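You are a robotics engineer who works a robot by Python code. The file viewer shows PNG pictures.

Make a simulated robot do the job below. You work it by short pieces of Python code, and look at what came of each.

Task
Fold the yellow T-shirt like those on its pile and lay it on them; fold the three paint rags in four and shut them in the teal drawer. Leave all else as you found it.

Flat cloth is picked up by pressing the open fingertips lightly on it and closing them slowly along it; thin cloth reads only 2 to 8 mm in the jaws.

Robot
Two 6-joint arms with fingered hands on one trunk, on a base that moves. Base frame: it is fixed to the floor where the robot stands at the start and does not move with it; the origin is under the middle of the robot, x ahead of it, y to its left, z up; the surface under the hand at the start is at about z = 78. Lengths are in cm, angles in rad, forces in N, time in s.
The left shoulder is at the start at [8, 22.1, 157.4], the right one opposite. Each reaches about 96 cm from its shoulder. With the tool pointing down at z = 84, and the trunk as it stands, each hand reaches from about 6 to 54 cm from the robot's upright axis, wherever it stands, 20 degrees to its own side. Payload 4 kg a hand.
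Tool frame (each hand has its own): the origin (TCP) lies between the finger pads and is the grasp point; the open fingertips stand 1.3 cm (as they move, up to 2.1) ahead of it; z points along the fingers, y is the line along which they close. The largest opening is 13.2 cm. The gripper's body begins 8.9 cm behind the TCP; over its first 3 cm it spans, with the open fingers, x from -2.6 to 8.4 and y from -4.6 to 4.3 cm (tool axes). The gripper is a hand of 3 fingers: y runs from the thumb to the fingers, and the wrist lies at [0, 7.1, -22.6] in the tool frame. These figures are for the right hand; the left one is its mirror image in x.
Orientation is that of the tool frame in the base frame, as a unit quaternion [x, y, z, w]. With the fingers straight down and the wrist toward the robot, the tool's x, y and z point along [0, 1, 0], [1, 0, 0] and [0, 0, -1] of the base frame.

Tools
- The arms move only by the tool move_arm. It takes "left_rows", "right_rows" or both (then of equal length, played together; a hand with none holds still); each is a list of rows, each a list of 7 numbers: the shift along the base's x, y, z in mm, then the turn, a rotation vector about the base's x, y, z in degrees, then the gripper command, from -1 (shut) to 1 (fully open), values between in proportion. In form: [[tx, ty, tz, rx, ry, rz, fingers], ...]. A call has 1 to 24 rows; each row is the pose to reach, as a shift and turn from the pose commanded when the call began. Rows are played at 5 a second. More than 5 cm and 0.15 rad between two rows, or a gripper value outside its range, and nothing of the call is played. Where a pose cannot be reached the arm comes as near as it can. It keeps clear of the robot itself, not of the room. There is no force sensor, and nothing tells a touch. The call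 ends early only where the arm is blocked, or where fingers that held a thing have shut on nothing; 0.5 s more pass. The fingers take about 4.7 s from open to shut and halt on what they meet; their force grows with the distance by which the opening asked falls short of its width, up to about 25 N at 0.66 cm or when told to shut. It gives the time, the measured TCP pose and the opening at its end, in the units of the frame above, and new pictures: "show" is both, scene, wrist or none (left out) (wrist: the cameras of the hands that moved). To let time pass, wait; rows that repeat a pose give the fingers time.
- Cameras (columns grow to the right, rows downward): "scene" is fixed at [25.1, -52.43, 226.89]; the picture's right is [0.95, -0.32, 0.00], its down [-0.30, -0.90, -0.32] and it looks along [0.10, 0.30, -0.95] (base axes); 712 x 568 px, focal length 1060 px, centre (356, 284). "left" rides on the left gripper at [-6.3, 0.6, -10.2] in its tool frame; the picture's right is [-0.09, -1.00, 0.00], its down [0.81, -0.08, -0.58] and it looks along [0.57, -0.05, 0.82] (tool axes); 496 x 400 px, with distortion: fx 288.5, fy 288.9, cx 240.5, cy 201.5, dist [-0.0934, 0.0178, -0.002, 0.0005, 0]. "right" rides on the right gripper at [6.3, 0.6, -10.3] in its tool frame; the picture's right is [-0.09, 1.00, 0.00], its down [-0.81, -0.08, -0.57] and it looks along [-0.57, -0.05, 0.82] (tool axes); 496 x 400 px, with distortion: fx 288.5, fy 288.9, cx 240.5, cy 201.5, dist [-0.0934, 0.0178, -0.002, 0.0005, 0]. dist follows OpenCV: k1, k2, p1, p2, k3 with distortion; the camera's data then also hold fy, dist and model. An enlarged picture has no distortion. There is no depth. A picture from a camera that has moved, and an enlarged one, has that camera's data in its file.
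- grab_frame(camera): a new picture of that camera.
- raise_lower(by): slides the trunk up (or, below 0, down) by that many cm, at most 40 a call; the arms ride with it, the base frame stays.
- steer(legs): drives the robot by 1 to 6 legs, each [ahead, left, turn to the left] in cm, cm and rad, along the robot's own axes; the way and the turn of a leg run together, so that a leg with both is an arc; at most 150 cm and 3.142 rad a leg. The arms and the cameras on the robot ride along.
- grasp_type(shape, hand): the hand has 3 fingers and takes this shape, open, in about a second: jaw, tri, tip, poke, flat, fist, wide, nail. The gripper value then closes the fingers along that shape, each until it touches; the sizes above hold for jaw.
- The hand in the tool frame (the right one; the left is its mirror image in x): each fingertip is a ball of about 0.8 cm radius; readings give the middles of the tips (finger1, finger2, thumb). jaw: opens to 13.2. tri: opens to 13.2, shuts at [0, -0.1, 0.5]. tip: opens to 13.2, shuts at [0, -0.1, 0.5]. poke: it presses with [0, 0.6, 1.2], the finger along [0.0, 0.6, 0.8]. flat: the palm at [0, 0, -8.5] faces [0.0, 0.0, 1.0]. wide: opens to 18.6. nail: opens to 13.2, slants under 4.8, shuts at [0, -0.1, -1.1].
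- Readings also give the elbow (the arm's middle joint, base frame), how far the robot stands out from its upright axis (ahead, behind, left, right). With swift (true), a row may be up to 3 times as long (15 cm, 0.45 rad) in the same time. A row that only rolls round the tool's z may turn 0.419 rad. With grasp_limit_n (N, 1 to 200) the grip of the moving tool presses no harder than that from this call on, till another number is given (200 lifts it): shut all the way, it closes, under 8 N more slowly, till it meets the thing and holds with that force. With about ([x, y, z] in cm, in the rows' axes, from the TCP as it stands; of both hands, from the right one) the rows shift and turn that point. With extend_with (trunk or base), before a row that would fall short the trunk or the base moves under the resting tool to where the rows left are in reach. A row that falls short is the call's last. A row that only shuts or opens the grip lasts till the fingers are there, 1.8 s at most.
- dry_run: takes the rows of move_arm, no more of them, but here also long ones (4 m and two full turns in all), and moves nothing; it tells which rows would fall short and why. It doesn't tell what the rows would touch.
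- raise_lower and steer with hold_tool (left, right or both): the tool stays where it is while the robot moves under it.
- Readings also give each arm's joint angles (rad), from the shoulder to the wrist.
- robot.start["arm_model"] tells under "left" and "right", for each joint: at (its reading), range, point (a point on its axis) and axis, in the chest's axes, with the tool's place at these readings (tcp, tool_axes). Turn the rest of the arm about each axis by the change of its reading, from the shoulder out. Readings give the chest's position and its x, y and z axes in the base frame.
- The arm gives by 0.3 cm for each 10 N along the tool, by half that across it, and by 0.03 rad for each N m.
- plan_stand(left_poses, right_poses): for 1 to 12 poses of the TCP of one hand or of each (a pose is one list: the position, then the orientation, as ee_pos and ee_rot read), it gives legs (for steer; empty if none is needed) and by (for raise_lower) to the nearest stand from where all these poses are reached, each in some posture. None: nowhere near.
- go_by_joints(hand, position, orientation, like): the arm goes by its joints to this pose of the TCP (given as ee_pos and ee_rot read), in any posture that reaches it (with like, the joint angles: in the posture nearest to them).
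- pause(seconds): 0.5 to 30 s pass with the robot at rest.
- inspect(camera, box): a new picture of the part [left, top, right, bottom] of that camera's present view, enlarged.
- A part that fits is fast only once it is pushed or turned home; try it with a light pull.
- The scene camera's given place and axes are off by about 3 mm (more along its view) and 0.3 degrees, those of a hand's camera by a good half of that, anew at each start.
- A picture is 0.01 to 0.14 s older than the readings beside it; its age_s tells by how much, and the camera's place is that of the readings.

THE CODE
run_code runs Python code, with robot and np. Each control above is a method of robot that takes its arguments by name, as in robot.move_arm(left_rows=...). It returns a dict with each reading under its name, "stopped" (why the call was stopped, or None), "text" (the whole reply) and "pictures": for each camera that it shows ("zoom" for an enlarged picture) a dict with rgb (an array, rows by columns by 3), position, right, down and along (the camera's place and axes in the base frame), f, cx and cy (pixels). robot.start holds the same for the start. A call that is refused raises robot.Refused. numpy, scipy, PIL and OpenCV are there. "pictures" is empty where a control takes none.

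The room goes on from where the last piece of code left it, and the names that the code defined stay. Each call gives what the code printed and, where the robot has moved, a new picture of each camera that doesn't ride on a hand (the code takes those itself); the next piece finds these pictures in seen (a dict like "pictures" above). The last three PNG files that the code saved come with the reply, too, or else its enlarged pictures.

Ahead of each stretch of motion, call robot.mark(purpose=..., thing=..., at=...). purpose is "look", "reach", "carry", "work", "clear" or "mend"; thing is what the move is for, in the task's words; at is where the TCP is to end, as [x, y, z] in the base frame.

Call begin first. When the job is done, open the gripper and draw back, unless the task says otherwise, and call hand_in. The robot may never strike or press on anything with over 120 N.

Request:
begin()

```text
The code runs in /workdir/runs/start0.
time_s: 0.0
left_ee_pos: [48.11, 9.84, 87.9]
left_ee_rot: [0.707, 0.707, 0.0, 0.0]
left_gripper_width: 13.2
left_shape: jaw
left_fingertips: [[-1.2, 7.38, 0.51], [1.28, 7.39, 0.5], [-0.04, -7.47, 0.42]]
left_joint angles: [-0.255, 0.356, 0.0, 0.939, 0.176, -1.969, 0.265]
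left_elbow: [24.1, 17.9, 123.6]
right_ee_pos: [48.1, -30.24, 87.87]
right_ee_rot: [0.707, 0.707, -0.001, -0.001]
right_gripper_width: 13.2
right_shape: jaw
right_fingertips: [[1.23, 7.41, 0.48], [-1.15, 7.36, 0.58], [-0.05, -7.52, 0.39]]
right_joint angles: [0.171, 0.325, 0.0, 0.983, -0.12, -1.997, -0.182]
right_elbow: [23.3, -24.7, 123.1]
trunk travel left (down, up): [-82.7, 1.3]
robot x, y, heading: [-0.04, -0.24, -0.003]
stands out: [61.0, 29.0, 31.0, 35.0]
chest position: [0.42, -0.08, 157.43]
chest axes: [[1.0, 0.0, -0.0026], [0.0, 1.0, 0.0005], [0.0026, -0.0005, 1.0]]
at 0 s; pictures: scene
```

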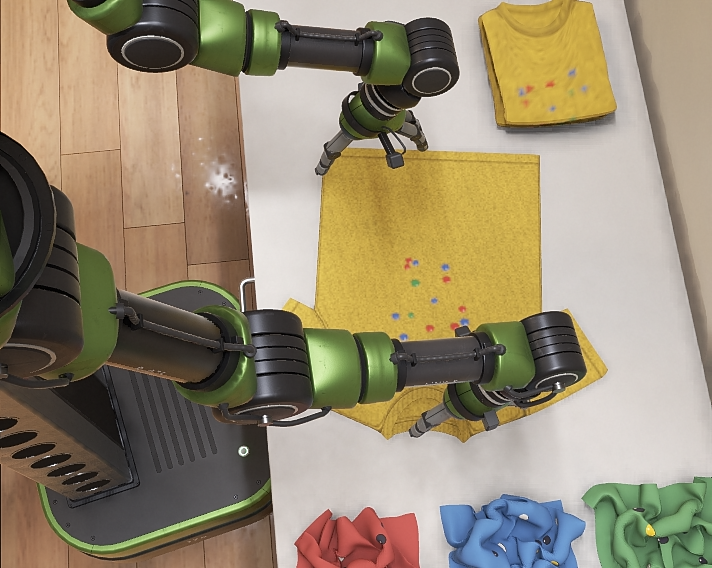

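```python
import pprint
from PIL import Image
print({k:v for k,v in robot.start.items() if k not in('pictures','text')})
for c in ['scene','left','right']:
    r=robot.grab_frame(camera=c)
    p=r['pictures'][c]
    print(c,{k:v for k,v in p.items() if k!='rgb'})
    Image.fromarray(p['rgb']).resize((p['rgb'].shape[1]*2,p['rgb'].shape[0]*2),Image.LANCZOS).save(c+'.png')
print([a for a in dir(robot) if not a.startswith('_')])
```

```text
{'stopped': None, 'time_s': 0.0, 'left_ee_pos': [48.11, 9.84, 87.9], 'left_ee_rot': [0.707, 0.707, 0.0, 0.0], 'left_gripper_width': 13.2, 'left_shape': 'jaw', 'left_fingertips': [[-1.2, 7.38, 0.51], [1.28, 7.39, 0.5], [-0.04, -7.47, 0.42]], 'left_joint angles': [-0.255, 0.356, 0.0, 0.939, 0.176, -1.969, 0.265], 'left_elbow': [24.1, 17.9, 123.6], 'right_ee_pos': [48.1, -30.24, 87.87], 'right_ee_rot': [0.707, 0.707, -0.001, -0.001], 'right_gripper_width': 13.2, 'right_shape': 'jaw', 'right_fingertips': [[1.23, 7.41, 0.48], [-1.15, 7.36, 0.58], [-0.05, -7.52, 0.39]], 'right_joint angles': [0.171, 0.325, 0.0, 0.983, -0.12, -1.997, -0.182], 'right_elbow': [23.3, -24.7, 123.1], 'trunk travel left (down, up)': [-82.7, 1.3], 'robot x, y, heading': [-0.04, -0.24, -0.003], 'stands out': [61.0, 29.0, 31.0, 35.0], 'chest position': [0.42, -0.08, 157.43], 'chest axes': [[1.0, 0.0, -0.0026], [0.0, 1.0, 0.0005], [0.0026, -0.0005, 1.0]], 'arm_model': {'left': {'at': [-0.25429, 0.35552, 0.0, 0.93829, 0.17575, -1.96856, 0.26529], 'range': [[-1.8675, 1.8675], [-1.15192, 2.16421], [0.0, 0.0], [0.03491, 2.56563], [-2.86234, 2.86234], [-2.00713, 2.00713], [-3.00197, 3.00197]], 'point': [[7.56, 22.17, 10.38], [7.58, 22.16, 0.02], [11.4, 21.17, -10.51], [23.75, 17.97, -33.77], [32.95, 15.57, -40.38], [54.62, 9.94, -46.68], [50.14, 9.94, -52.07]], 'axis': [[-0.0026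, 0.0005, 1.0], [-0.2516, -0.9678, -0.0002], [0.0, 0.0, 0.0], [-0.2516, -0.9678, -0.0002], [-0.9317, 0.2422, 0.2709], [-0.2019, -0.9649, 0.1682], [0.6393, 0.0003, 0.7689]], 'slides': [False, False, False, False, False, False, False], 'tcp': [47.65, 9.93, -69.28], 'tool_axes': [[0.0003, 1.0, -0.0006], [1.0, -0.0003, 0.0045], [0.0045, -0.0006, -1.0]]}, 'right': {'at': [0.17122, 0.32515, 0.0, 0.98349, -0.12008, -1.99596, -0.18151], 'range': [[-1.8675, 1.8675], [-1.15192, 2.16421], [0.0, 0.0], [0.03491, 2.56563], [-2.86234, 2.86234], [-2.00713, 2.00713], [-3.00197, 3.00197]], 'point': [[7.56, -22.0, 10.41], [7.58, -22.0, 0.05], [11.15, -22.62, -10.61], [23.02, -24.68, -34.23], [32.48, -26.31, -40.71], [54.63, -30.14, -46.68], [50.15, -30.15, -52.06]], 'axis': [[0.0026, -0.0005, -1.0], [-0.1705, -0.9854, 0.0], [0.0, 0.0, 0.0], [-0.1705, -0.9854, 0.0], [0.9524, -0.1648, -0.2567], [-0.1389, -0.9835, 0.1158], [-0.6402, 0.0, -0.7682]], 'slides': [False, False, False, False, False, False, False], 'tcp': [47.64, -30.15, -69.27], 'tool_axes': [[0.0003, 1.0, -0.0003], [1.0, -0.0003, 0.0034], [0.0034, -0.0003, -1.0]]}}}
scene {'position': array([ 25.1 , -52.43, 226.89]), 'right': array([ 0.9473, -0.3202,  0.    ]), 'down': array([-0.3033, -0.8974, -0.3205]), 'along': array([ 0.1026,  0.3036, -0.9473]), 'f': 1059.9, 'cx': 356.0, 'cy': 284.0, 'age_s': 0.096}
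left {'position': array([48.72,  3.58, 98.15]), 'right': array([-9.956e-01, -9.350e-02, -2.000e-04]), 'down': array([-0.0765,  0.8143,  0.5753]), 'along': array([-0.0536,  0.5728, -0.8179]), 'f': 288.5, 'cx': 240.5, 'cy': 201.5, 'fy': 288.9, 'dist': array([-0.0934,  0.0178, -0.002 ,  0.0005,  0.    ]), 'model': 'radial', 'age_s': 0.03}
right {'position': array([ 48.67, -24.04,  98.07]), 'right': array([ 9.958e-01, -9.160e-02, -8.000e-04]), 'down': array([-0.0744, -0.815 ,  0.5747]), 'along': array([-0.0533, -0.5721, -0.8184]), 'f': 288.5, 'cx': 240.5, 'cy': 201.5, 'fy': 288.9, 'dist': array([-0.0934,  0.0178, -0.002 ,  0.0005,  0.    ]), 'model': 'radial', 'age_s': 0.018}
['Refused', 'start']
at 0 s; pictures: scene.png, left.png, right.png
```

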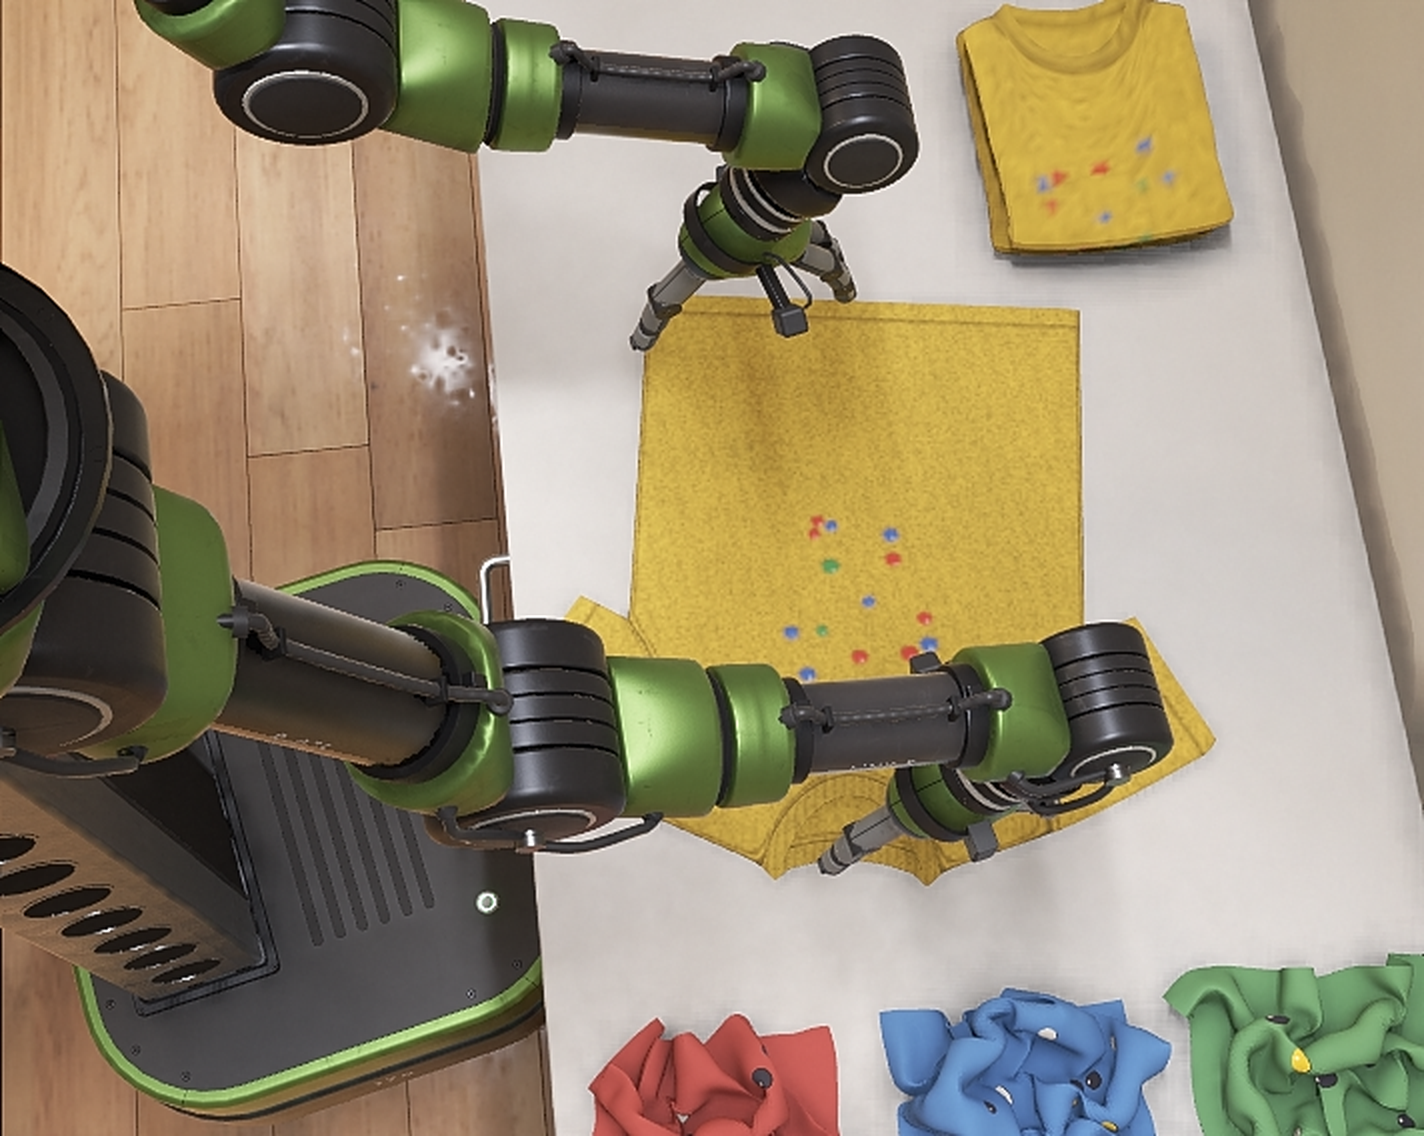

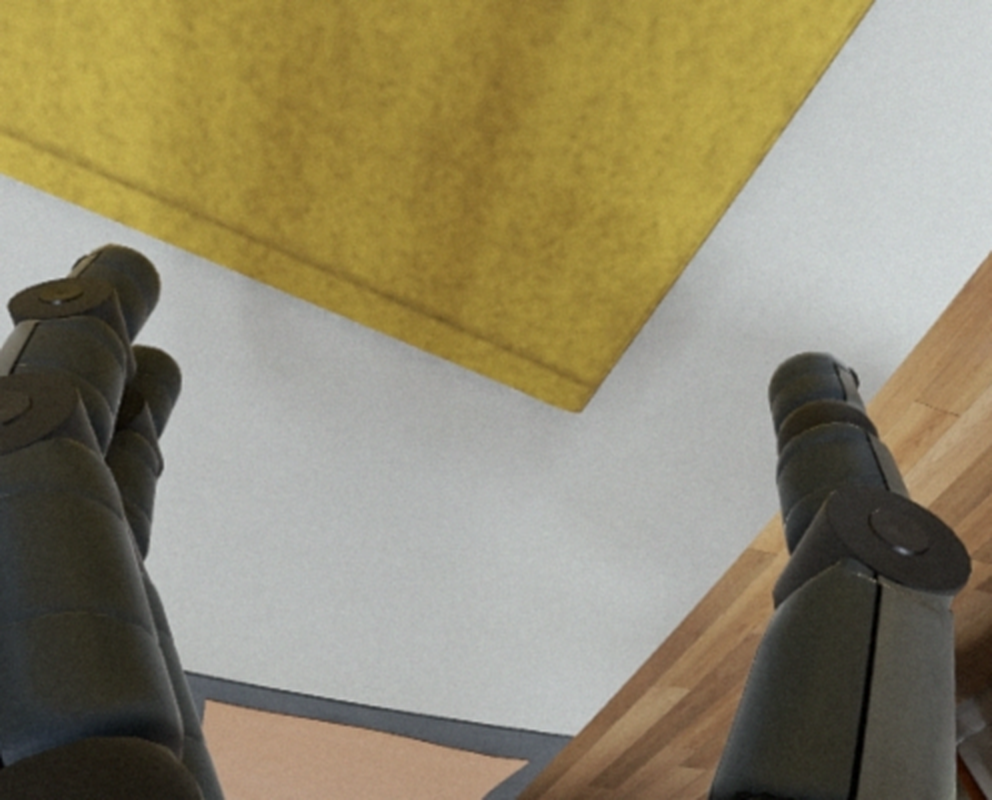

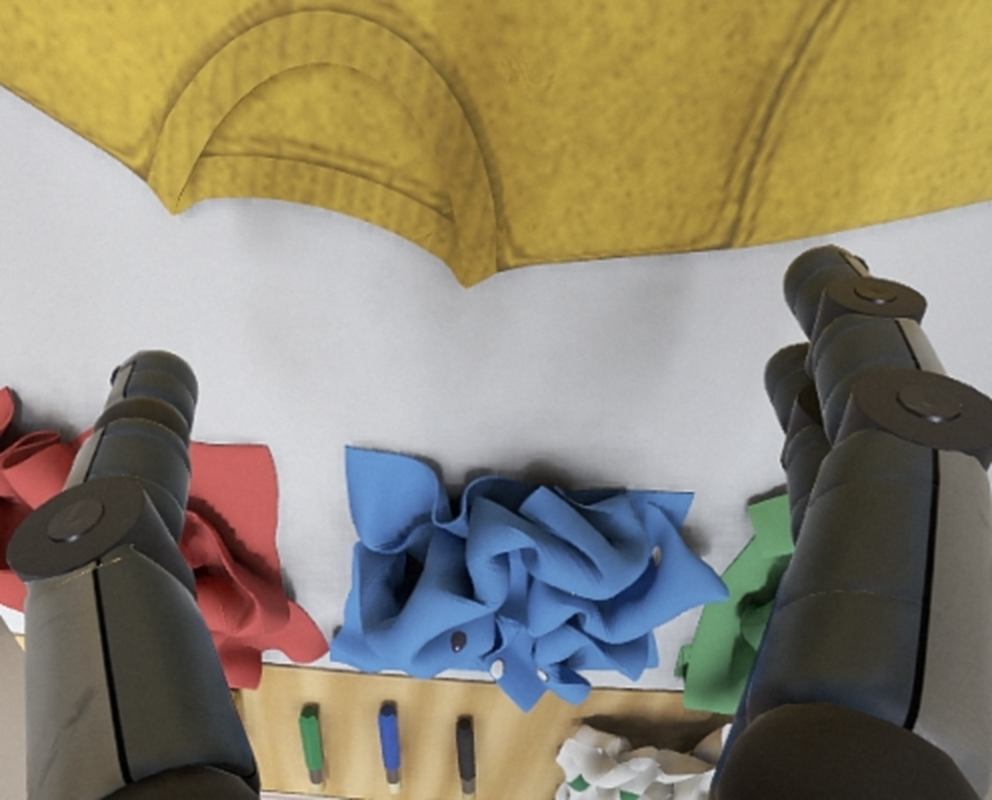

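```python
import cv2
from scipy.spatial.transform import Rotation as R
def ray(p,u,v):
    if 'dist' in p and p.get('dist') is not None:
        K=np.array([[p['f'],0,p['cx']],[0,p.get('fy',p['f']),p['cy']],[0,0,1]])
        xy=cv2.undistortPointsIter(np.array([[[u,v]]],float),K,np.array(p['dist']),None,None,(3,50,1e-9))[0,0] if hasattr(cv2,'undistortPointsIter') else cv2.undistortPoints(np.array([[[u,v]]],float),K,np.array(p['dist']))[0,0]
    else:
        xy=((u-p['cx'])/p['f'],(v-p['cy'])/p.get('fy',p['f']))
    d=np.array(p['along'])+xy[0]*np.array(p['right'])+xy[1]*np.array(p['down'])
    return np.array(p['position'],float),d/np.linalg.norm(d)
def bp(p,u,v,z=78.):
    o,d=ray(p,u,v); return o+d*(z-o[2])/d[2]
def proj(p,P):
    P=np.atleast_2d(np.array(P,float))-np.array(p['position'])
    X=P@np.array(p['right']);Y=P@np.array(p['down']);Z=P@np.array(p['along'])
    x=X/Z;y=Y/Z
    if 'dist' in p and p.get('dist') is not None:
        k1,k2,p1,p2,k3=p['dist'];r2=x*x+y*y
        f=1+k1*r2+k2*r2*r2+k3*r2**3
        x,y=x*f+2*p1*x*y+p2*(r2+2*x*x),y*f+p1*(r2+2*y*y)+2*p2*x*y
    uv=np.stack([p['cx']+p['f']*x,p['cy']+p.get('fy',p['f'])*y],1)
    uv[Z<=0.5]=-1e4
    return uv
def tri(rays):
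    A=np.zeros((3,3));b=np.zeros(3)
    for o,d in rays:
        M=np.eye(3)-np.outer(d,d);A+=M;b+=M@o
    X=np.linalg.solve(A,b)
    return X,[float(np.linalg.norm(np.cross(X-o,d))) for o,d in rays]
def ortho(p,x0,x1,y0,y1,z=78.,s=10,name=None,grid=5,marks=()):
    # top view: image right = -y, image up = +x  (as the robot sees it)
    W=int((y1-y0)*s);H=int((x1-x0)*s)
    ys=y1-(np.arange(W)+.5)/s;xs=x1-(np.arange(H)+.5)/s
    Y,X=np.meshgrid(ys,xs)
    uv=proj(p,np.stack([X.ravel(),Y.ravel(),np.full(X.size,z)],1)).astype(np.float32)
    im=cv2.remap(p['rgb'],uv[:,0].reshape(H,W),uv[:,1].reshape(H,W),cv2.INTER_CUBIC)
    im=np.ascontiguousarray(im)
    if grid:
        ov=im.copy()
        for x in range(int(np.ceil(x0/grid))*grid,int(x1)+1,grid):
            r=int((x1-x)*s);cv2.line(ov,(0,r),(W,r),(0,0,0),1)
        for y in range(int(np.ceil(y0/grid))*grid,int(y1)+1,grid):
            c=int((y1-y)*s);cv2.line(ov,(c,0),(c,H),(0,0,0),1)
        im=cv2.addWeighted(ov,.22,im,.78,0)
        for x in range(int(np.ceil(x0/grid))*grid,int(x1)+1,grid):
            r=int((x1-x)*s);cv2.putText(im,str(x),(2,r-2),0,.45,(255,0,255),1,cv2.LINE_AA)
        for y in range(int(np.ceil(y0/grid))*grid,int(y1)+1,grid):
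            c=int((y1-y)*s);cv2.putText(im,str(y),(c+2,12),0,.45,(255,0,255),1,cv2.LINE_AA)
    for m in marks:
        cv2.circle(im,(int((y1-m[1])*s),int((x1-m[0])*s)),4,(255,0,0),1,cv2.LINE_AA)
    if name: Image.fromarray(im).save(name)
    return im
def grab(c): return robot.grab_frame(camera=c)['pictures'][c]
def zoom(c,box,name=None):
    p=robot.inspect(camera=c,box=list(box))['pictures']['zoom']
    if name: Image.fromarray(p['rgb']).save(name)
    return p
S0=grab('scene');L0=grab('left');R0=grab('right')
ortho(S0,5,100,-65,55,s=10,name='o.png')
z=zoom('scene',[460,0,640,144],'z1.png');print(z['rgb'].shape,{k:v for k,v in z.items() if k!='rgb'})
z2=zoom('scene',[280,440,712,568],'z2.png')
```

```text
(568, 712, 3) {'position': array([ 25.1 , -52.43, 226.89]), 'right': array([ 0.9473, -0.3202,  0.    ]), 'down': array([-0.3033, -0.8974, -0.3205]), 'along': array([ 0.1026,  0.3036, -0.9473]), 'f': 4180.7, 'cx': -409.2, 'cy': 1120.2, 'age_s': 0.096}
at 0 s; pictures: o.png, z1.png, z2.png
```

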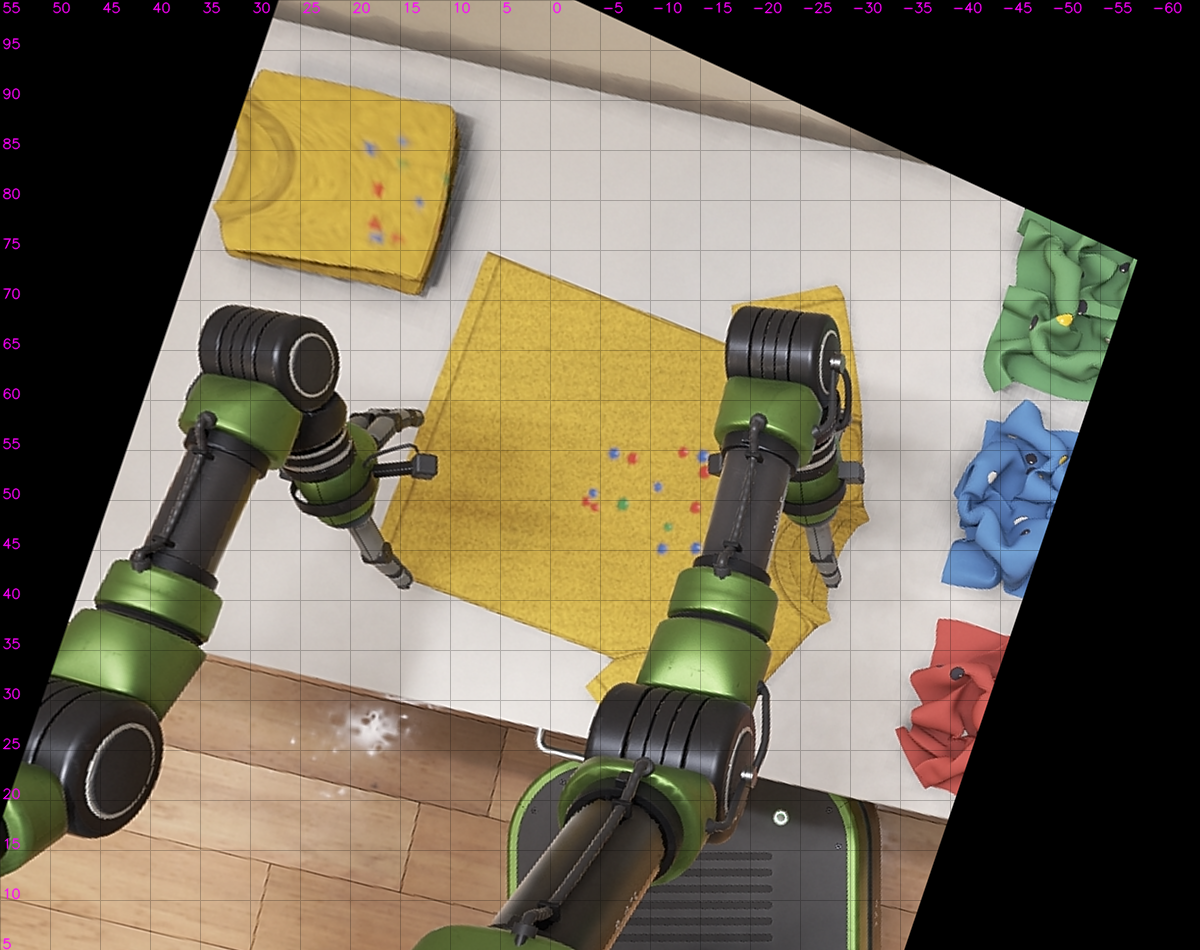

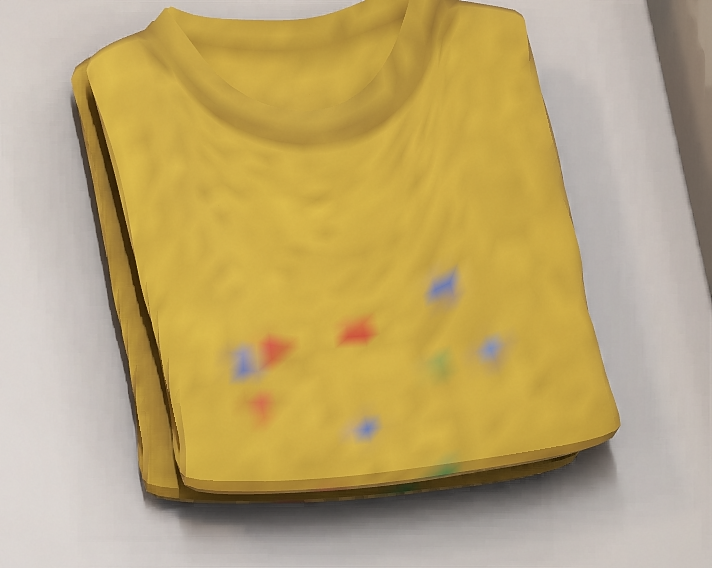

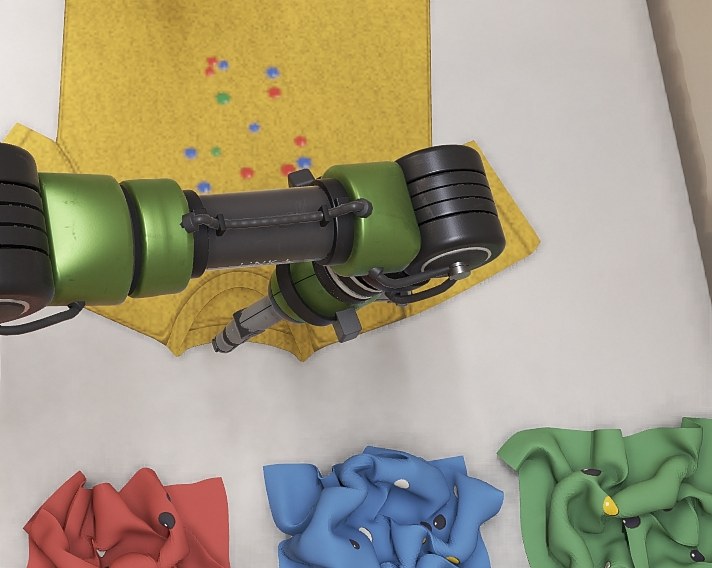

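```python
ortho(L0,10,95,-10,75,s=10,name='o1.png')
ortho(R0,5,95,-110,-15,s=10,name='o2.png')
z=zoom('scene',[200,250,320,346],'z1.png')
```

```text
at 0 s; pictures: o1.png, o2.png, z1.png
```

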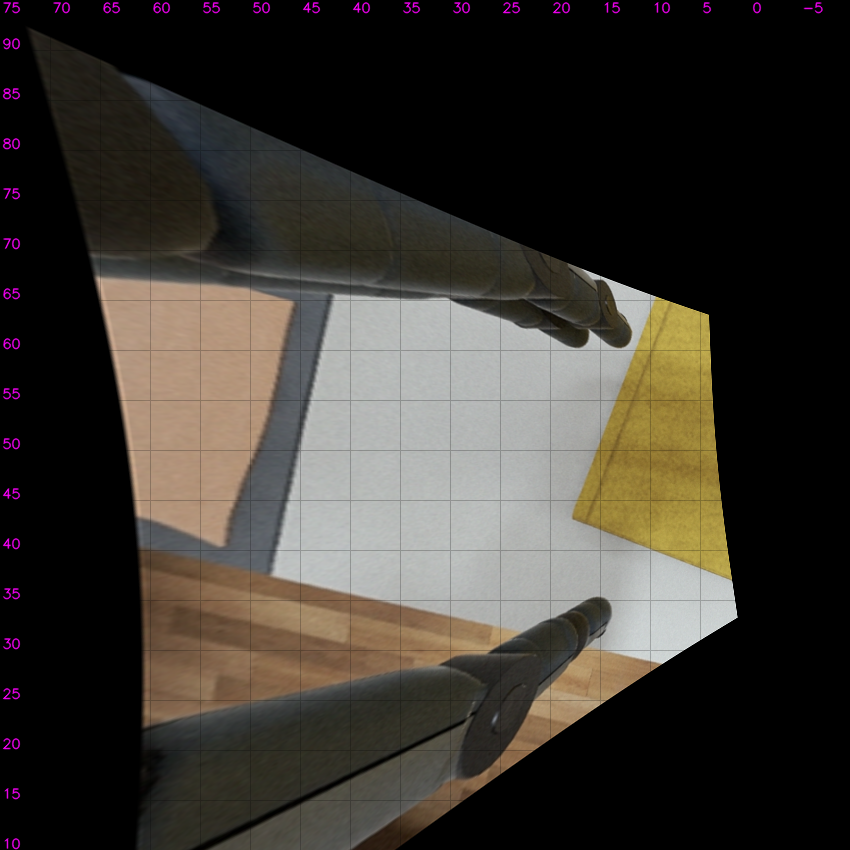

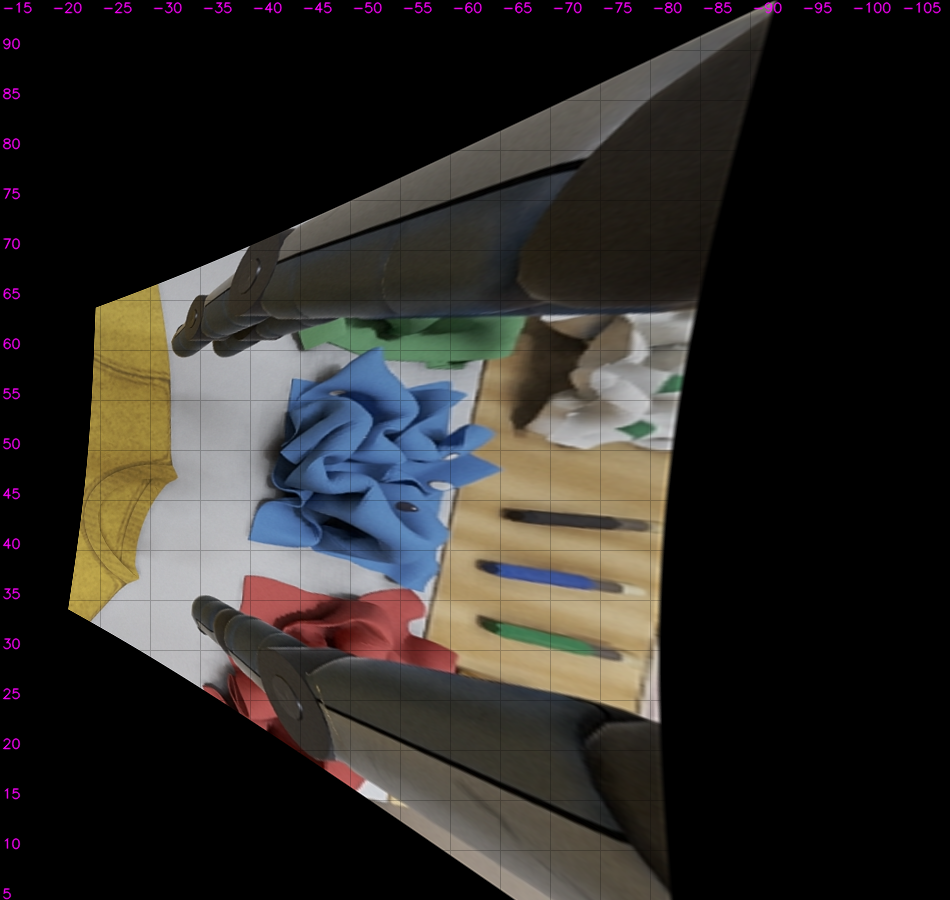

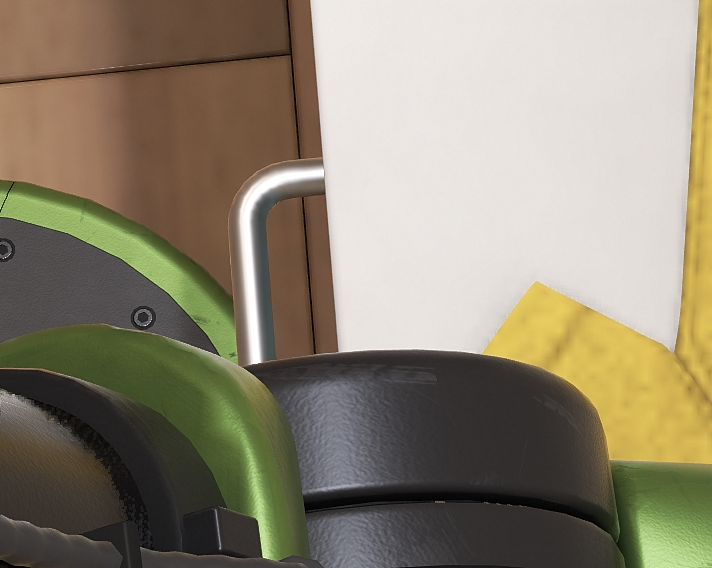

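```python
z=zoom('right',[0,190,250,400],'z1.png')
z=zoom('right',[150,200,400,400],'z2.png')
z=zoom('left',[246,200,496,400],'z3.png')
```

```text
at 0 s; pictures: z1.png, z2.png, z3.png
```

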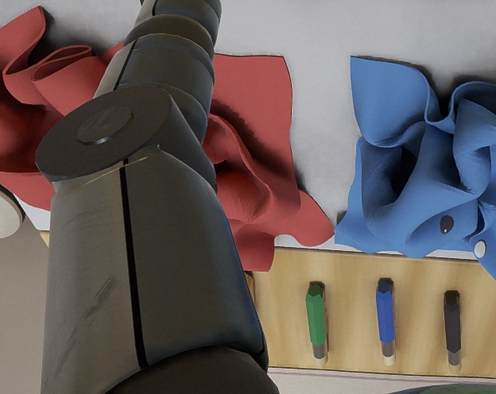

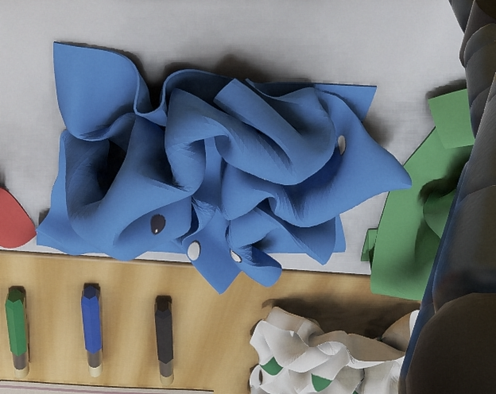

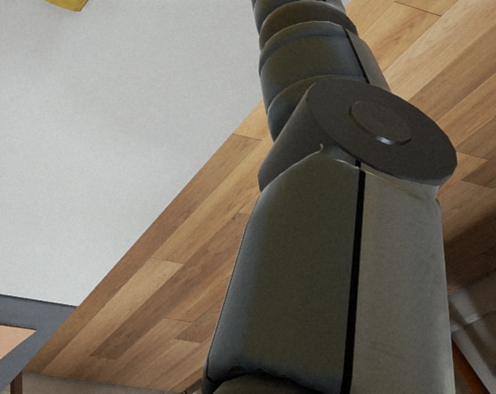

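```python
za=zoom('scene',[370,400,490,496],'z1.png')
zb=zoom('right',[60,60,260,220],'z2.png')
zc=zoom('scene',[420,470,540,566],'z3.png')
print(za['rgb'].shape,zb['rgb'].shape)
```

```text
(568, 712, 3) (394, 496, 3)
at 0 s; pictures: z1.png, z2.png, z3.png
```

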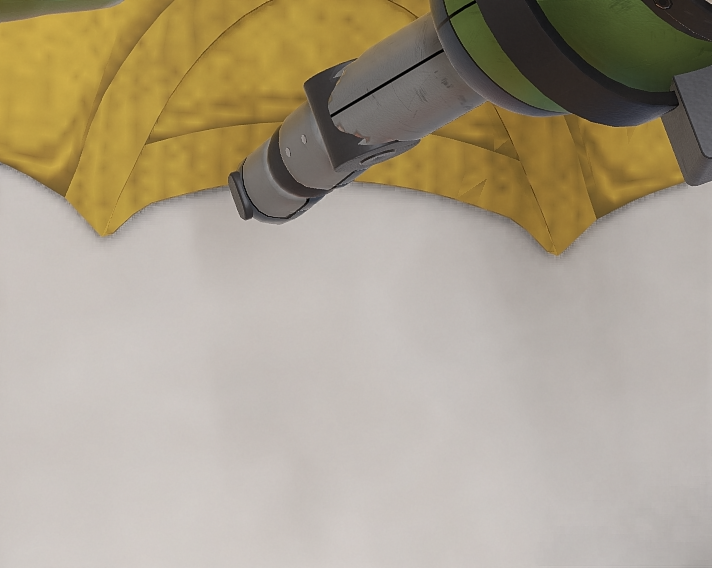

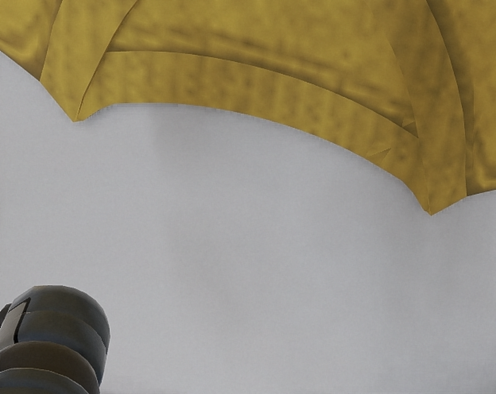

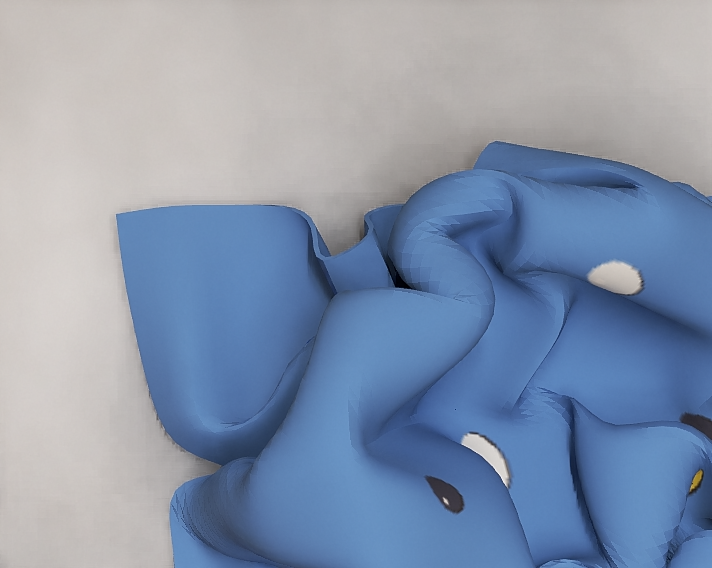

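```python
print(tri([ray(za,104,237),ray(zb,77,122)]))
print(tri([ray(za,556,255),ray(zb,431,215)]))
print(tri([ray(zc,117,214),ray(R0,345/2,446/2)]))
print('hem near',bp(L0,579/2,411/2),'hem far',bp(S0,540,155))
for n,uv in dict(sl_far_out=(608,371),sl_far_in=(570,309),sl_near_in=(290,298),pit_near=(314,309),pit_far=(542,312),
   edge1=(244,180),edge2=(276,560),far1=(624,0),far2=(712,400)).items(): print(n,bp(S0,*uv).round(1))
AM=robot.start['arm_model']
def fk(side,q,chest=None,axes=None):
    m=AM[side];T=np.eye(4);pts=[]
    for i in range(7):
        p=np.array(m['point'][i]);pts.append((T@np.r_[p,1])[:3])
        a=np.array(m['axis'][i])
        if np.linalg.norm(a)<.5: continue
        Rm=R.from_rotvec(a/np.linalg.norm(a)*(q[i]-m['at'][i])).as_matrix()
        Ti=np.eye(4);Ti[:3,:3]=Rm;Ti[:3,3]=p-Rm@p;T=T@Ti
    P=(T@np.r_[m['tcp'],1])[:3];Rt=T[:3,:3]@np.array(m['tool_axes']).T
    return P,Rt,np.array(pts)
print(fk('left',AM['left']['at']))
```

```text
(array([ 37.92831599, -28.51367648,  79.35978223]), [0.13275272104818922, 0.13275272104819535])
(array([ 47.59694203, -32.18985402,  79.6428665 ]), [0.20983225271371625, 0.2098322527137122])
(array([ 41.54053208, -39.19327565,  78.97436257]), [0.16553821933392043, 0.16553821933392726])
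hem near [43.14236864 17.71712211 78.        ] hem far [74.92719792  6.12905776 78.        ]
sl_far_out [ 71.4 -28.9  78. ]
sl_far_in [ 69.8 -18.5  78. ]
sl_near_in [31.3 -3.7 78. ]
pit_near [34.1 -6.4 78. ]
pit_far [ 65.7 -17.6  78. ]
edge1 [30.3 16.7 78. ]
edge2 [ 18.2 -38.8  78. ]
far1 [98.3 27.6 78. ]
far2 [ 83.8 -37.6  78. ]
(array([ 47.65,   9.93, -69.28]), array([[ 3.0e-04,  1.0e+00,  4.5e-03],
       [ 1.0e+00, -3.0e-04, -6.0e-04],
       [-6.0e-04,  4.5e-03, -1.0e+00]]), array([[ 7.560e+00,  2.217e+01,  1.038e+01],
       [ 7.580e+00,  2.216e+01,  2.000e-02],
       [ 1.140e+01,  2.117e+01, -1.051e+01],
       [ 2.375e+01,  1.797e+01, -3.377e+01],
       [ 3.295e+01,  1.557e+01, -4.038e+01],
       [ 5.462e+01,  9.940e+00, -4.668e+01],
       [ 5.014e+01,  9.940e+00, -5.207e+01]]))
at 0 s; pictures: none, as the robot has not moved
```

```python
from scipy.optimize import least_squares
def Rtool(yaw,tilt=0,roll=0):
    # yaw: heading (deg) of tool y (thumb->fingers); tilt: fingers point toward +y_tool heading; roll: about tool y
    R0_=np.array([[0,1,0],[1,0,0],[0,0,-1.]]).T
    return (R.from_euler('z',yaw,degrees=True)*R.from_euler('y',-tilt,degrees=True)*R.from_euler('x',roll,degrees=True)).as_matrix()@R0_
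def Rax(a,t): return R.from_rotvec(np.array(a)/np.linalg.norm(a)*t).as_matrix()
KIN={}
for side in('left','right'):
    P,Rt,pts=fk(side,[0]*7)
    m=AM[side];T=np.eye(3);ax=[]
    for i in range(7):
        a=np.array(m['axis'][i]);ax.append(T@a)
        if np.linalg.norm(a)>.5:T=T@Rax(a,-m['at'][i])
    KIN[side]=dict(P=P,Rt=Rt,pts=pts,ax=np.array(ax))
    print(side,P.round(1),'\n',Rt.round(2),'\n',pts.round(1),'\n',np.array(ax).round(2), Rt.T@(pts[5]-P))
for zz in (78,80,81): print(zz,[bp(S0,460+u/3.944,v/3.944,zz).round(1) for u,v in[(185,490),(620,435),(525,12),(90,58),(168,8)]])
ortho(S0,-45,45,-45,45,z=20,s=9,name='o.png')
```

```text
left [ 16.9  22.1 -93.5] 
 [[-0.    0.76  0.64]
 [ 1.    0.   -0.  ]
 [-0.    0.64 -0.76]] 
 [[  7.6  22.2  10.4]
 [  7.6  22.2   0. ]
 [  7.6  22.2 -11.2]
 [ 11.5  22.1 -37.5]
 [  7.7  22.1 -48.4]
 [  7.8  22.1 -71.7]
 [  7.8  22.1 -78.7]] 
 [[-0.  0.  1.]
 [-0. -1.  0.]
 [ 0.  0.  0.]
 [-0. -1.  0.]
 [-0.  0.  1.]
 [ 0. -1.  0.]
 [-0.  0.  1.]] [-1.69791800e-03  7.07215040e+00 -2.25682606e+01]
right [ 16.9 -22.  -93.5] 
 [[ 0.    0.76  0.64]
 [ 1.    0.   -0.  ]
 [-0.    0.64 -0.76]] 
 [[  7.6 -22.   10.4]
 [  7.6 -22.    0. ]
 [  7.6 -22.  -11.2]
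 [ 11.5 -22.  -37.4]
 [  7.7 -22.  -48.4]
 [  7.8 -22.  -71.6]
 [  7.8 -22.  -78.6]] 
 [[ 0. -0. -1.]
 [-0. -1.  0.]
 [ 0.  0.  0.]
 [-0. -1.  0.]
 [ 0. -0. -1.]
 [-0. -1.  0.]
 [ 0. -0. -1.]] [ 4.66036450e-03  7.06545488e+00 -2.25673682e+01]
78 [array([72. , 12.7, 78. ]), array([89.3,  9.4, 78. ]), array([93.3, 28.7, 78. ]), array([75.5, 32.4, 78. ]), array([79.4, 33.6, 78. ])]
80 [array([71.4, 11.8, 80. ]), array([88.4,  8.6, 80. ]), array([92.4, 27.6, 80. ]), array([74.8, 31.3, 80. ]), array([78.7, 32.4, 80. ])]
81 [array([71.1, 11.4, 81. ]), array([88. ,  8.2, 81. ]), array([91.9, 27.1, 81. ]), array([74.5, 30.7, 81. ]), array([78.3, 31.9, 81. ])]
at 0 s; pictures: o.png
```

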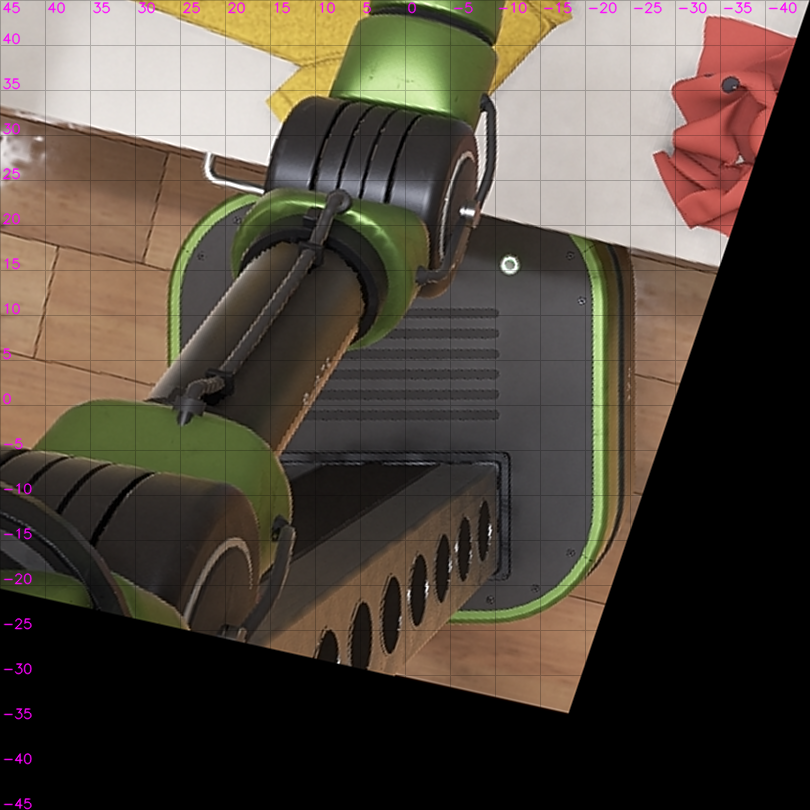

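```python
WR=np.array([0,7.07,-22.57])
ang=np.arctan2(0.6397,0.7686)
RZ0=np.array([[0,np.cos(ang),np.sin(ang)],[1,0,0],[0,np.sin(ang),-np.cos(ang)]])
U=np.array([3.9,-37.45]);F=np.array([-3.7,-34.2])
LIM=np.array(AM['left']['range'])
def Rz(t):c,s=np.cos(t),np.sin(t);return np.array([[c,-s,0],[s,c,0],[0,0,1]])
def Rmy(t):c,s=np.cos(t),np.sin(t);return np.array([[c,0,-s],[0,1,0],[s,0,c]])
def wrap(a):return (a+np.pi)%(2*np.pi)-np.pi
def ik(side,P,Rt,st):
    # st=(x,y,heading,chest z); returns list of (q,margin)
    sg=1 if side=='left' else -1
    Rb=Rz(st[2]);Pc=Rb.T@(np.array(P,float)-np.array([st[0]+.45*np.cos(st[2]),st[1]+.45*np.sin(st[2]),st[3]-.25]));Rc=Rb.T@Rt
    W=Pc+Rc@WR-np.array([7.58,22.1*sg,0])
    yaw=np.arctan2(W[1],W[0]);r=np.hypot(W[0],W[1]);D=np.hypot(r,W[2])
    lu,lf=np.linalg.norm(U),np.linalg.norm(F)
    c=(D*D-lu*lu-lf*lf)/(2*lu*lf)
    if c>1 or c<-1:return []
    b=np.arccos(c);au=np.arctan2(U[0],-U[1]);af=np.arctan2(F[0],-F[1])
    q4=b+au-af
    aw=np.arctan2(r,-W[2]);q2=aw-np.arctan2(lf*np.sin(b),lu+lf*np.cos(b))-au
    M=(Rz(yaw)@Rmy(q2+q4)).T@Rc@RZ0.T
    out=[]
    for s in(-1,1):
        q6=s*np.arccos(np.clip(M[2,2],-1,1))
        q5=np.arctan2(-M[1,2]*s,-M[0,2]*s);q7=np.arctan2(-M[2,1]*s,M[2,0]*s)
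        q=np.array([yaw*sg,q2,0,q4,q5*sg,q6,q7*sg])
        mg=np.minimum(q-LIM[:,0],LIM[:,1]-q);mg[2]=9;mg[3]=min(mg[3],b-.1)
        out.append((q,mg.min()))
    return out
st0=(-.04,-.24,-.003,157.43)
print(ik('left',[48.11,9.84,87.9],Rtool(0),st0)[0],ik('right',[48.1,-30.24,87.87],Rtool(0),st0)[0])
for cz in(157,145,135,125):
  print('chest',cz)
  for yaw in(0,30,60,90,120,150,175):
    s=''
    for x in range(20,92,4):
        o=ik('left',[x,22,79.3],Rtool(yaw),(0,0,0,cz))
        s+=' .' if not o else (' #' if o[0][1]>.03 else ' -')
    print('%4d'%yaw,s)
print('    ',''.join('%2d'%(x) if i%2==0 else '  ' for i,x in enumerate(range(20,92,4))))
```

```text
(array([-0.24626565,  0.35811692,  0.        ,  0.93281729,  0.17172088,
       -1.96439268,  0.25963178]), np.float64(0.04273731665676106)) (array([ 0.16218204,  0.3319486 ,  0.        ,  0.9714355 , -0.11532901,
       -1.98830172, -0.17437216]), np.float64(0.018828284979076848))
chest 157
   0  # # # # # # # . . . . . . . . . . .
  30  # # # # # # # # . . . . . . . . . .
  60  # # # # # # # # . . . . . . . . . .
  90  # # # # # # # # # . . . . . . . . .
 120  # # # # # # # # # # . . . . . . . .
 150  # # # # # # # # # # # . . . . . . .
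 175  # # # # # # # # # # # . . . . . . .
chest 145
   0  - - - - - - - - - # . . . . . . . .
  30  - - - - - - - - - # . . . . . . . .
  60  # # # # # # # # # # # . . . . . . .
  90  # # # # # # # # # # # # . . . . . .
 120  # # # # # # # # # # # # # . . . . .
 150  # # # # # # # # # # # # # . . . . .
 175  # # # # - - - - - - - - - # . . . .
chest 135
   0  - - - - - - - - - - - - . . . . . .
  30  - - - - - - - - - - - - . . . . . .
  60  - - - - - - - - - - - # # . . . . .
  90  # # # # # # # # # # # # # . . . . .
 120  # # # # # # # # # # # # # # . . . .
 150  # # # # # # # # # # # # # # # . . .
 175  # # - - - - - - - - - - - - - . . .
chest 125
   0  - - - - - - - - - - - - - . . . . .
  30  - - - - - - - - - - - - - . . . . .
  60  - - - - - - - - - - - - - # . . . .
  90  - - - - - - - - - - # # # # . . . .
 120  - - # # # # # # # # # # # # # . . .
 150  - - - # # # # # # # # # # # # # . .
 175  - - - - - - - - - - - - - - - - . .
     20  28  36  44  52  60  68  76  84
at 0 s; pictures: none, as the robot has not moved
```

```python
from scipy.spatial.transform import Slerp
from scipy.interpolate import PchipInterpolator
TH=np.radians(-12.2)
EA=np.array([np.cos(TH),np.sin(TH),0]);EB=np.array([-np.sin(TH),np.cos(TH),0]);EZ=np.array([0,0,1.])
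def T2B(a,b,z):return a*EA+b*EB+z*EZ
def B2T(P):P=np.array(P,float);return np.array([P[:2]@EA[:2],P[:2]@EB[:2]]+([P[2]] if len(P)>2 else []))
def orthoT(p,a0,a1,b0,b1,z=78.,s=10,name=None,grid=5,marks=()):
    M=Rz(-TH);q=dict(p)
    for k in('position','right','down','along'):q[k]=M@np.array(p[k])
    return ortho(q,a0,a1,b0,b1,z,s,name,grid,marks)
LAST=dict(robot.start)
CMD={s:dict(P=np.array(LAST[s+'_ee_pos'],float),R=R.from_quat(LAST[s+'_ee_rot']).as_matrix(),g=1.) for s in('left','right')}
def stand():
    x,y,h=LAST['robot x, y, heading'];return (x,y,h,LAST['chest position'][2])
def G(w):return float(np.clip(w/13.2*2-1,-1,1))
def spline(keys,n,ease=True):
    # keys: list of (t, vector)
    t=np.array([k[0] for k in keys],float);V=np.array([k[1] for k in keys],float)
    u=np.arange(1,n+1)/n
    if ease:
        e=min(.25,2./n+1e-9);v=1/(1-e)
        u=np.where(u<e,v*u*u/(2*e),np.where(u>1-e,1-v*(1-u)**2/(2*e),v*(u-e/2)))
    return PchipInterpolator(t,V)(t[0]+u*(t[-1]-t[0]))
def poses(V):  # rows of x,y,z,yaw,tilt,roll,width
    return [(np.array(v[:3]),Rtool(*v[3:6]),G(v[6])) for v in V]
def check(side,ps,st=None,verbose=False,q0=None):
    st=st or stand();q=np.array(LAST[side+'_joint angles']) if q0 is None else q0;worst=9;jump=0;out=[]
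    for i,(P,Rt,g) in enumerate(ps):
        o=ik(side,P,Rt,st)
        if not o:
            worst=-9;out.append(None)
            if verbose:print(i,'out of reach',P.round(1))
            continue
        qq,m=min(o,key=lambda a:np.abs(a[0]-q).sum()) if q is not False else o[0]
        if q is not False and (i or q0 is None):jump=max(jump,np.abs(qq-q).max())
        q=qq;worst=min(worst,m);out.append(qq)
        if verbose:print(i,P.round(1),qq.round(2),round(m,2))
    return round(float(worst),2),round(float(jump),2),q
def rows(side,ps):
    c=CMD[side];out=[]
    for P,Rt,g in ps:
        out.append([*((P-c['P'])*10),*R.from_matrix(Rt@c['R'].T).as_rotvec(degrees=True),g])
    return [[round(float(x),3) for x in r] for r in out]
def steps(side,ps):
    P0,R0_=CMD[side]['P'],CMD[side]['R'];d=a=0
    for P,Rt,g in ps:
        d=max(d,np.linalg.norm(P-P0));a=max(a,R.from_matrix(Rt@R0_.T).magnitude());P0,R0_=P,Rt
    return round(d,2),round(a,3)
def report(r):
    print('t',r['time_s'],'stopped',r['stopped'],'stand',stand())
    for s in('left','right'):
        P=np.array(r[s+'_ee_pos']);e=R.from_matrix(R.from_quat(r[s+'_ee_rot']).as_matrix()@CMD[s]['R'].T).as_rotvec(degrees=True)
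        print(' ',s,P,'T',B2T(P).round(1),'err',(P-CMD[s]['P']).round(2),e.round(1),'w',r[s+'_gripper_width'],r[s+'_fingertips'],'q',r[s+'_joint angles'])
def resync(r,sides=('left','right')):
    for s in sides:CMD[s]['P']=np.array(r[s+'_ee_pos'],float);CMD[s]['R']=R.from_quat(r[s+'_ee_rot']).as_matrix()
def run(left=None,right=None,quiet=False,**kw):
    global LAST
    n=len(left or right)
    for i in range(0,n,24):
        a={}
        if left:a['left_rows']=rows('left',left[i:i+24])
        if right:a['right_rows']=rows('right',right[i:i+24])
        r=robot.move_arm(**a,**kw);LAST=r
        for s,ps in(('left',left),('right',right)):
            if ps:P,Rt,g=ps[i:i+24][-1];CMD[s]=dict(P=np.array(P),R=Rt,g=g)
        if r['stopped']:
            print('STOPPED',r['text']);break
    if not quiet:report(r)
    return r
def trunk(by,**kw):
    global LAST
    z0=LAST['chest position'][2];r=robot.raise_lower(by=by,**kw);LAST=r
    h=kw.get('hold_tool')
    for s in('left','right'):
        if h not in(s,'both'):CMD[s]['P']=CMD[s]['P']+[0,0,by]
    report(r);return r
HEM=np.array([58.8,11.8,0]);DS=np.array([-np.sin(np.radians(21.1)),-np.cos(np.radians(21.1)),0]);DW=np.array([-DS[1],DS[0],0])
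def SH(s,w,z):return HEM+s*DS+w*DW+z*EZ
print(DW,SH(1.8,8.6,0),SH(41.2,8.6,0),B2T(SH(1.8,8.6,0)),B2T(SH(41.2,8.6,0)))
for cz in (132,137,142):
  st=(0,-.2,0,cz)
  for side,s,b,yw in(('left',1.8,19,153),('right',41.2,-20.4,157)):
    P=SH(s,8.6,79.5)
    keys=[(0,[*P,yw,0,0,0]),(1,[*T2B(70,b,114),yw,-5,0,0]),(2,[*T2B(38,b,80),yw+2,-20,0,0])]
    print(cz,side,check(side,poses(spline(keys,24)),st,q0=False))
```

```text
[ 0.93295353 -0.35999681  0.        ] [66.17540614  7.02471109  0.        ] [ 51.9915319  -29.73365818   0.        ] [63.19639814 20.8505685   0.        ] [ 57.10080892 -18.07505021   0.        ]
132 left (-0.01, 0.23, array([-0.25720047, -0.4715243 ,  0.        ,  2.21337803,  0.23575745,
       -0.7195862 ,  2.87194004]))
132 right (-0.04, 0.29, array([ 0.04582392, -0.75624753,  0.        ,  2.34628462, -0.48315498,
       -0.62642984, -2.57401107]))
137 left (0.01, 0.23, array([-0.25720047, -0.47022049,  0.        ,  2.06710271,  0.28499276,
       -0.5794426 ,  2.81027477]))
137 right (-0.02, 0.26, array([ 0.04582392, -0.73313457,  0.        ,  2.19128281, -0.58849599,
       -0.5128255 , -2.44916665]))
142 left (0.03, 0.22, array([-0.25720047, -0.44977646,  0.        ,  1.90740976,  0.36386906,
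       -0.4473339 ,  2.7199374 ]))
142 right (0.0, 0.26, array([ 0.04582392, -0.69393613,  0.        ,  2.02620343, -0.74471144,
       -0.41354021, -2.27485533]))
at 0 s; pictures: none, as the robot has not moved
```

```python
PL=SH(1.8,8.6,0);PR=SH(41.2,8.6,0)
kl=[(0,[48.11,9.84,87.9,0,0,0,13.2]),(.33,[53,10,91,52,0,0,10]),(1,[PL[0]-1.5,PL[1],108,152,0,0,4.0])]
kr=[(0,[48.1,-30.24,87.87,0,0,0,13.2]),(.33,[49.5,-30,90.5,52,0,0,10]),(1,[PR[0],PR[1],108,155,0,0,4.0])]
pl=poses(spline(kl,22));pr=poses(spline(kr,22))
print(check('left',pl,verbose=True)[:2],steps('left',pl));print(check('right',pr)[:2],steps('right',pr))
print(robot.dry_run(left_rows=rows('left',pl),right_rows=rows('right',pr))['text'])
```

```text
0 [48.3  9.9 88. ] [-0.24  0.36  0.    0.93  0.19 -1.96  0.29] 0.05
1 [48.8  9.9 88.2] [-0.22  0.37  0.    0.93  0.25 -1.94  0.38] 0.06
2 [49.5  9.9 88.5] [-0.2   0.37  0.    0.93  0.32 -1.92  0.5 ] 0.09
3 [50.3 10.  88.9] [-0.18  0.37  0.    0.94  0.39 -1.89  0.61] 0.11
4 [51.  10.  89.4] [-0.16  0.37  0.    0.96  0.46 -1.86  0.73] 0.15
5 [51.8 10.  90. ] [-0.15  0.37  0.    0.98  0.51 -1.82  0.85] 0.18
6 [52.5 10.  90.6] [-0.13  0.36  0.    1.01  0.57 -1.78  0.96] 0.23
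7 [53.3 10.  91.3] [-0.12  0.35  0.    1.04  0.61 -1.73  1.08] 0.27
8 [54.1 10.  92. ] [-0.11  0.34  0.    1.08  0.65 -1.68  1.2 ] 0.32
9 [54.9  9.9 92.9] [-0.1   0.34  0.    1.12  0.67 -1.63  1.31] 0.38
10 [55.8  9.8 93.8] [-0.1   0.33  0.    1.16  0.69 -1.57  1.44] 0.43
11 [56.6  9.6 94.8] [-0.1   0.32  0.    1.2   0.7  -1.51  1.56] 0.49
12 [57.4  9.4 96. ] [-0.11  0.31  0.    1.25  0.69 -1.46  1.69] 0.55
13 [58.3  9.2 97.2] [-0.11  0.31  0.    1.29  0.67 -1.4   1.82] 0.61
14 [59.2  9.  98.5] [-0.12  0.3   0.    1.33  0.64 -1.35  1.96] 0.66
15 [60.1  8.7 99.9] [-0.13  0.31  0.    1.37  0.59 -1.3   2.1 ] 0.71
16 [ 61.    8.4 101.4] [-0.15  0.31  0.    1.4   0.53 -1.25  2.25] 0.75
17 [ 61.9   8.1 102.9] [-0.16  0.32  0.    1.43  0.45 -1.22  2.4 ] 0.6
18 [ 62.8   7.8 104.5] [-0.18  0.34  0.    1.45  0.37 -1.2   2.56] 0.44
19 [ 63.7   7.4 106.2] [-0.2   0.36  0.    1.47  0.28 -1.19  2.71] 0.29
20 [ 64.4   7.1 107.6] [-0.22  0.38  0.    1.48  0.21 -1.2   2.83] 0.17
21 [ 64.7   7.  108. ] [-0.22  0.39  0.    1.48  0.18 -1.2   2.87] 0.13
(0.05, 0.16) (np.float64(1.97), 0.139)
(0.02, 0.16) (np.float64(1.81), 0.138)
every row is in reach
left fingertips at the last pose, as now bent (base frame): [[58.6, 11.6, 107.6], [57.5, 9.5, 107.6], [71.2, 3.5, 107.7]]
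right fingertips at the last pose, as now bent (base frame): [[44.7, -27.6, 107.6], [45.7, -25.5, 107.6], [58.7, -32.9, 107.7]]
at 0 s; pictures: scene
```

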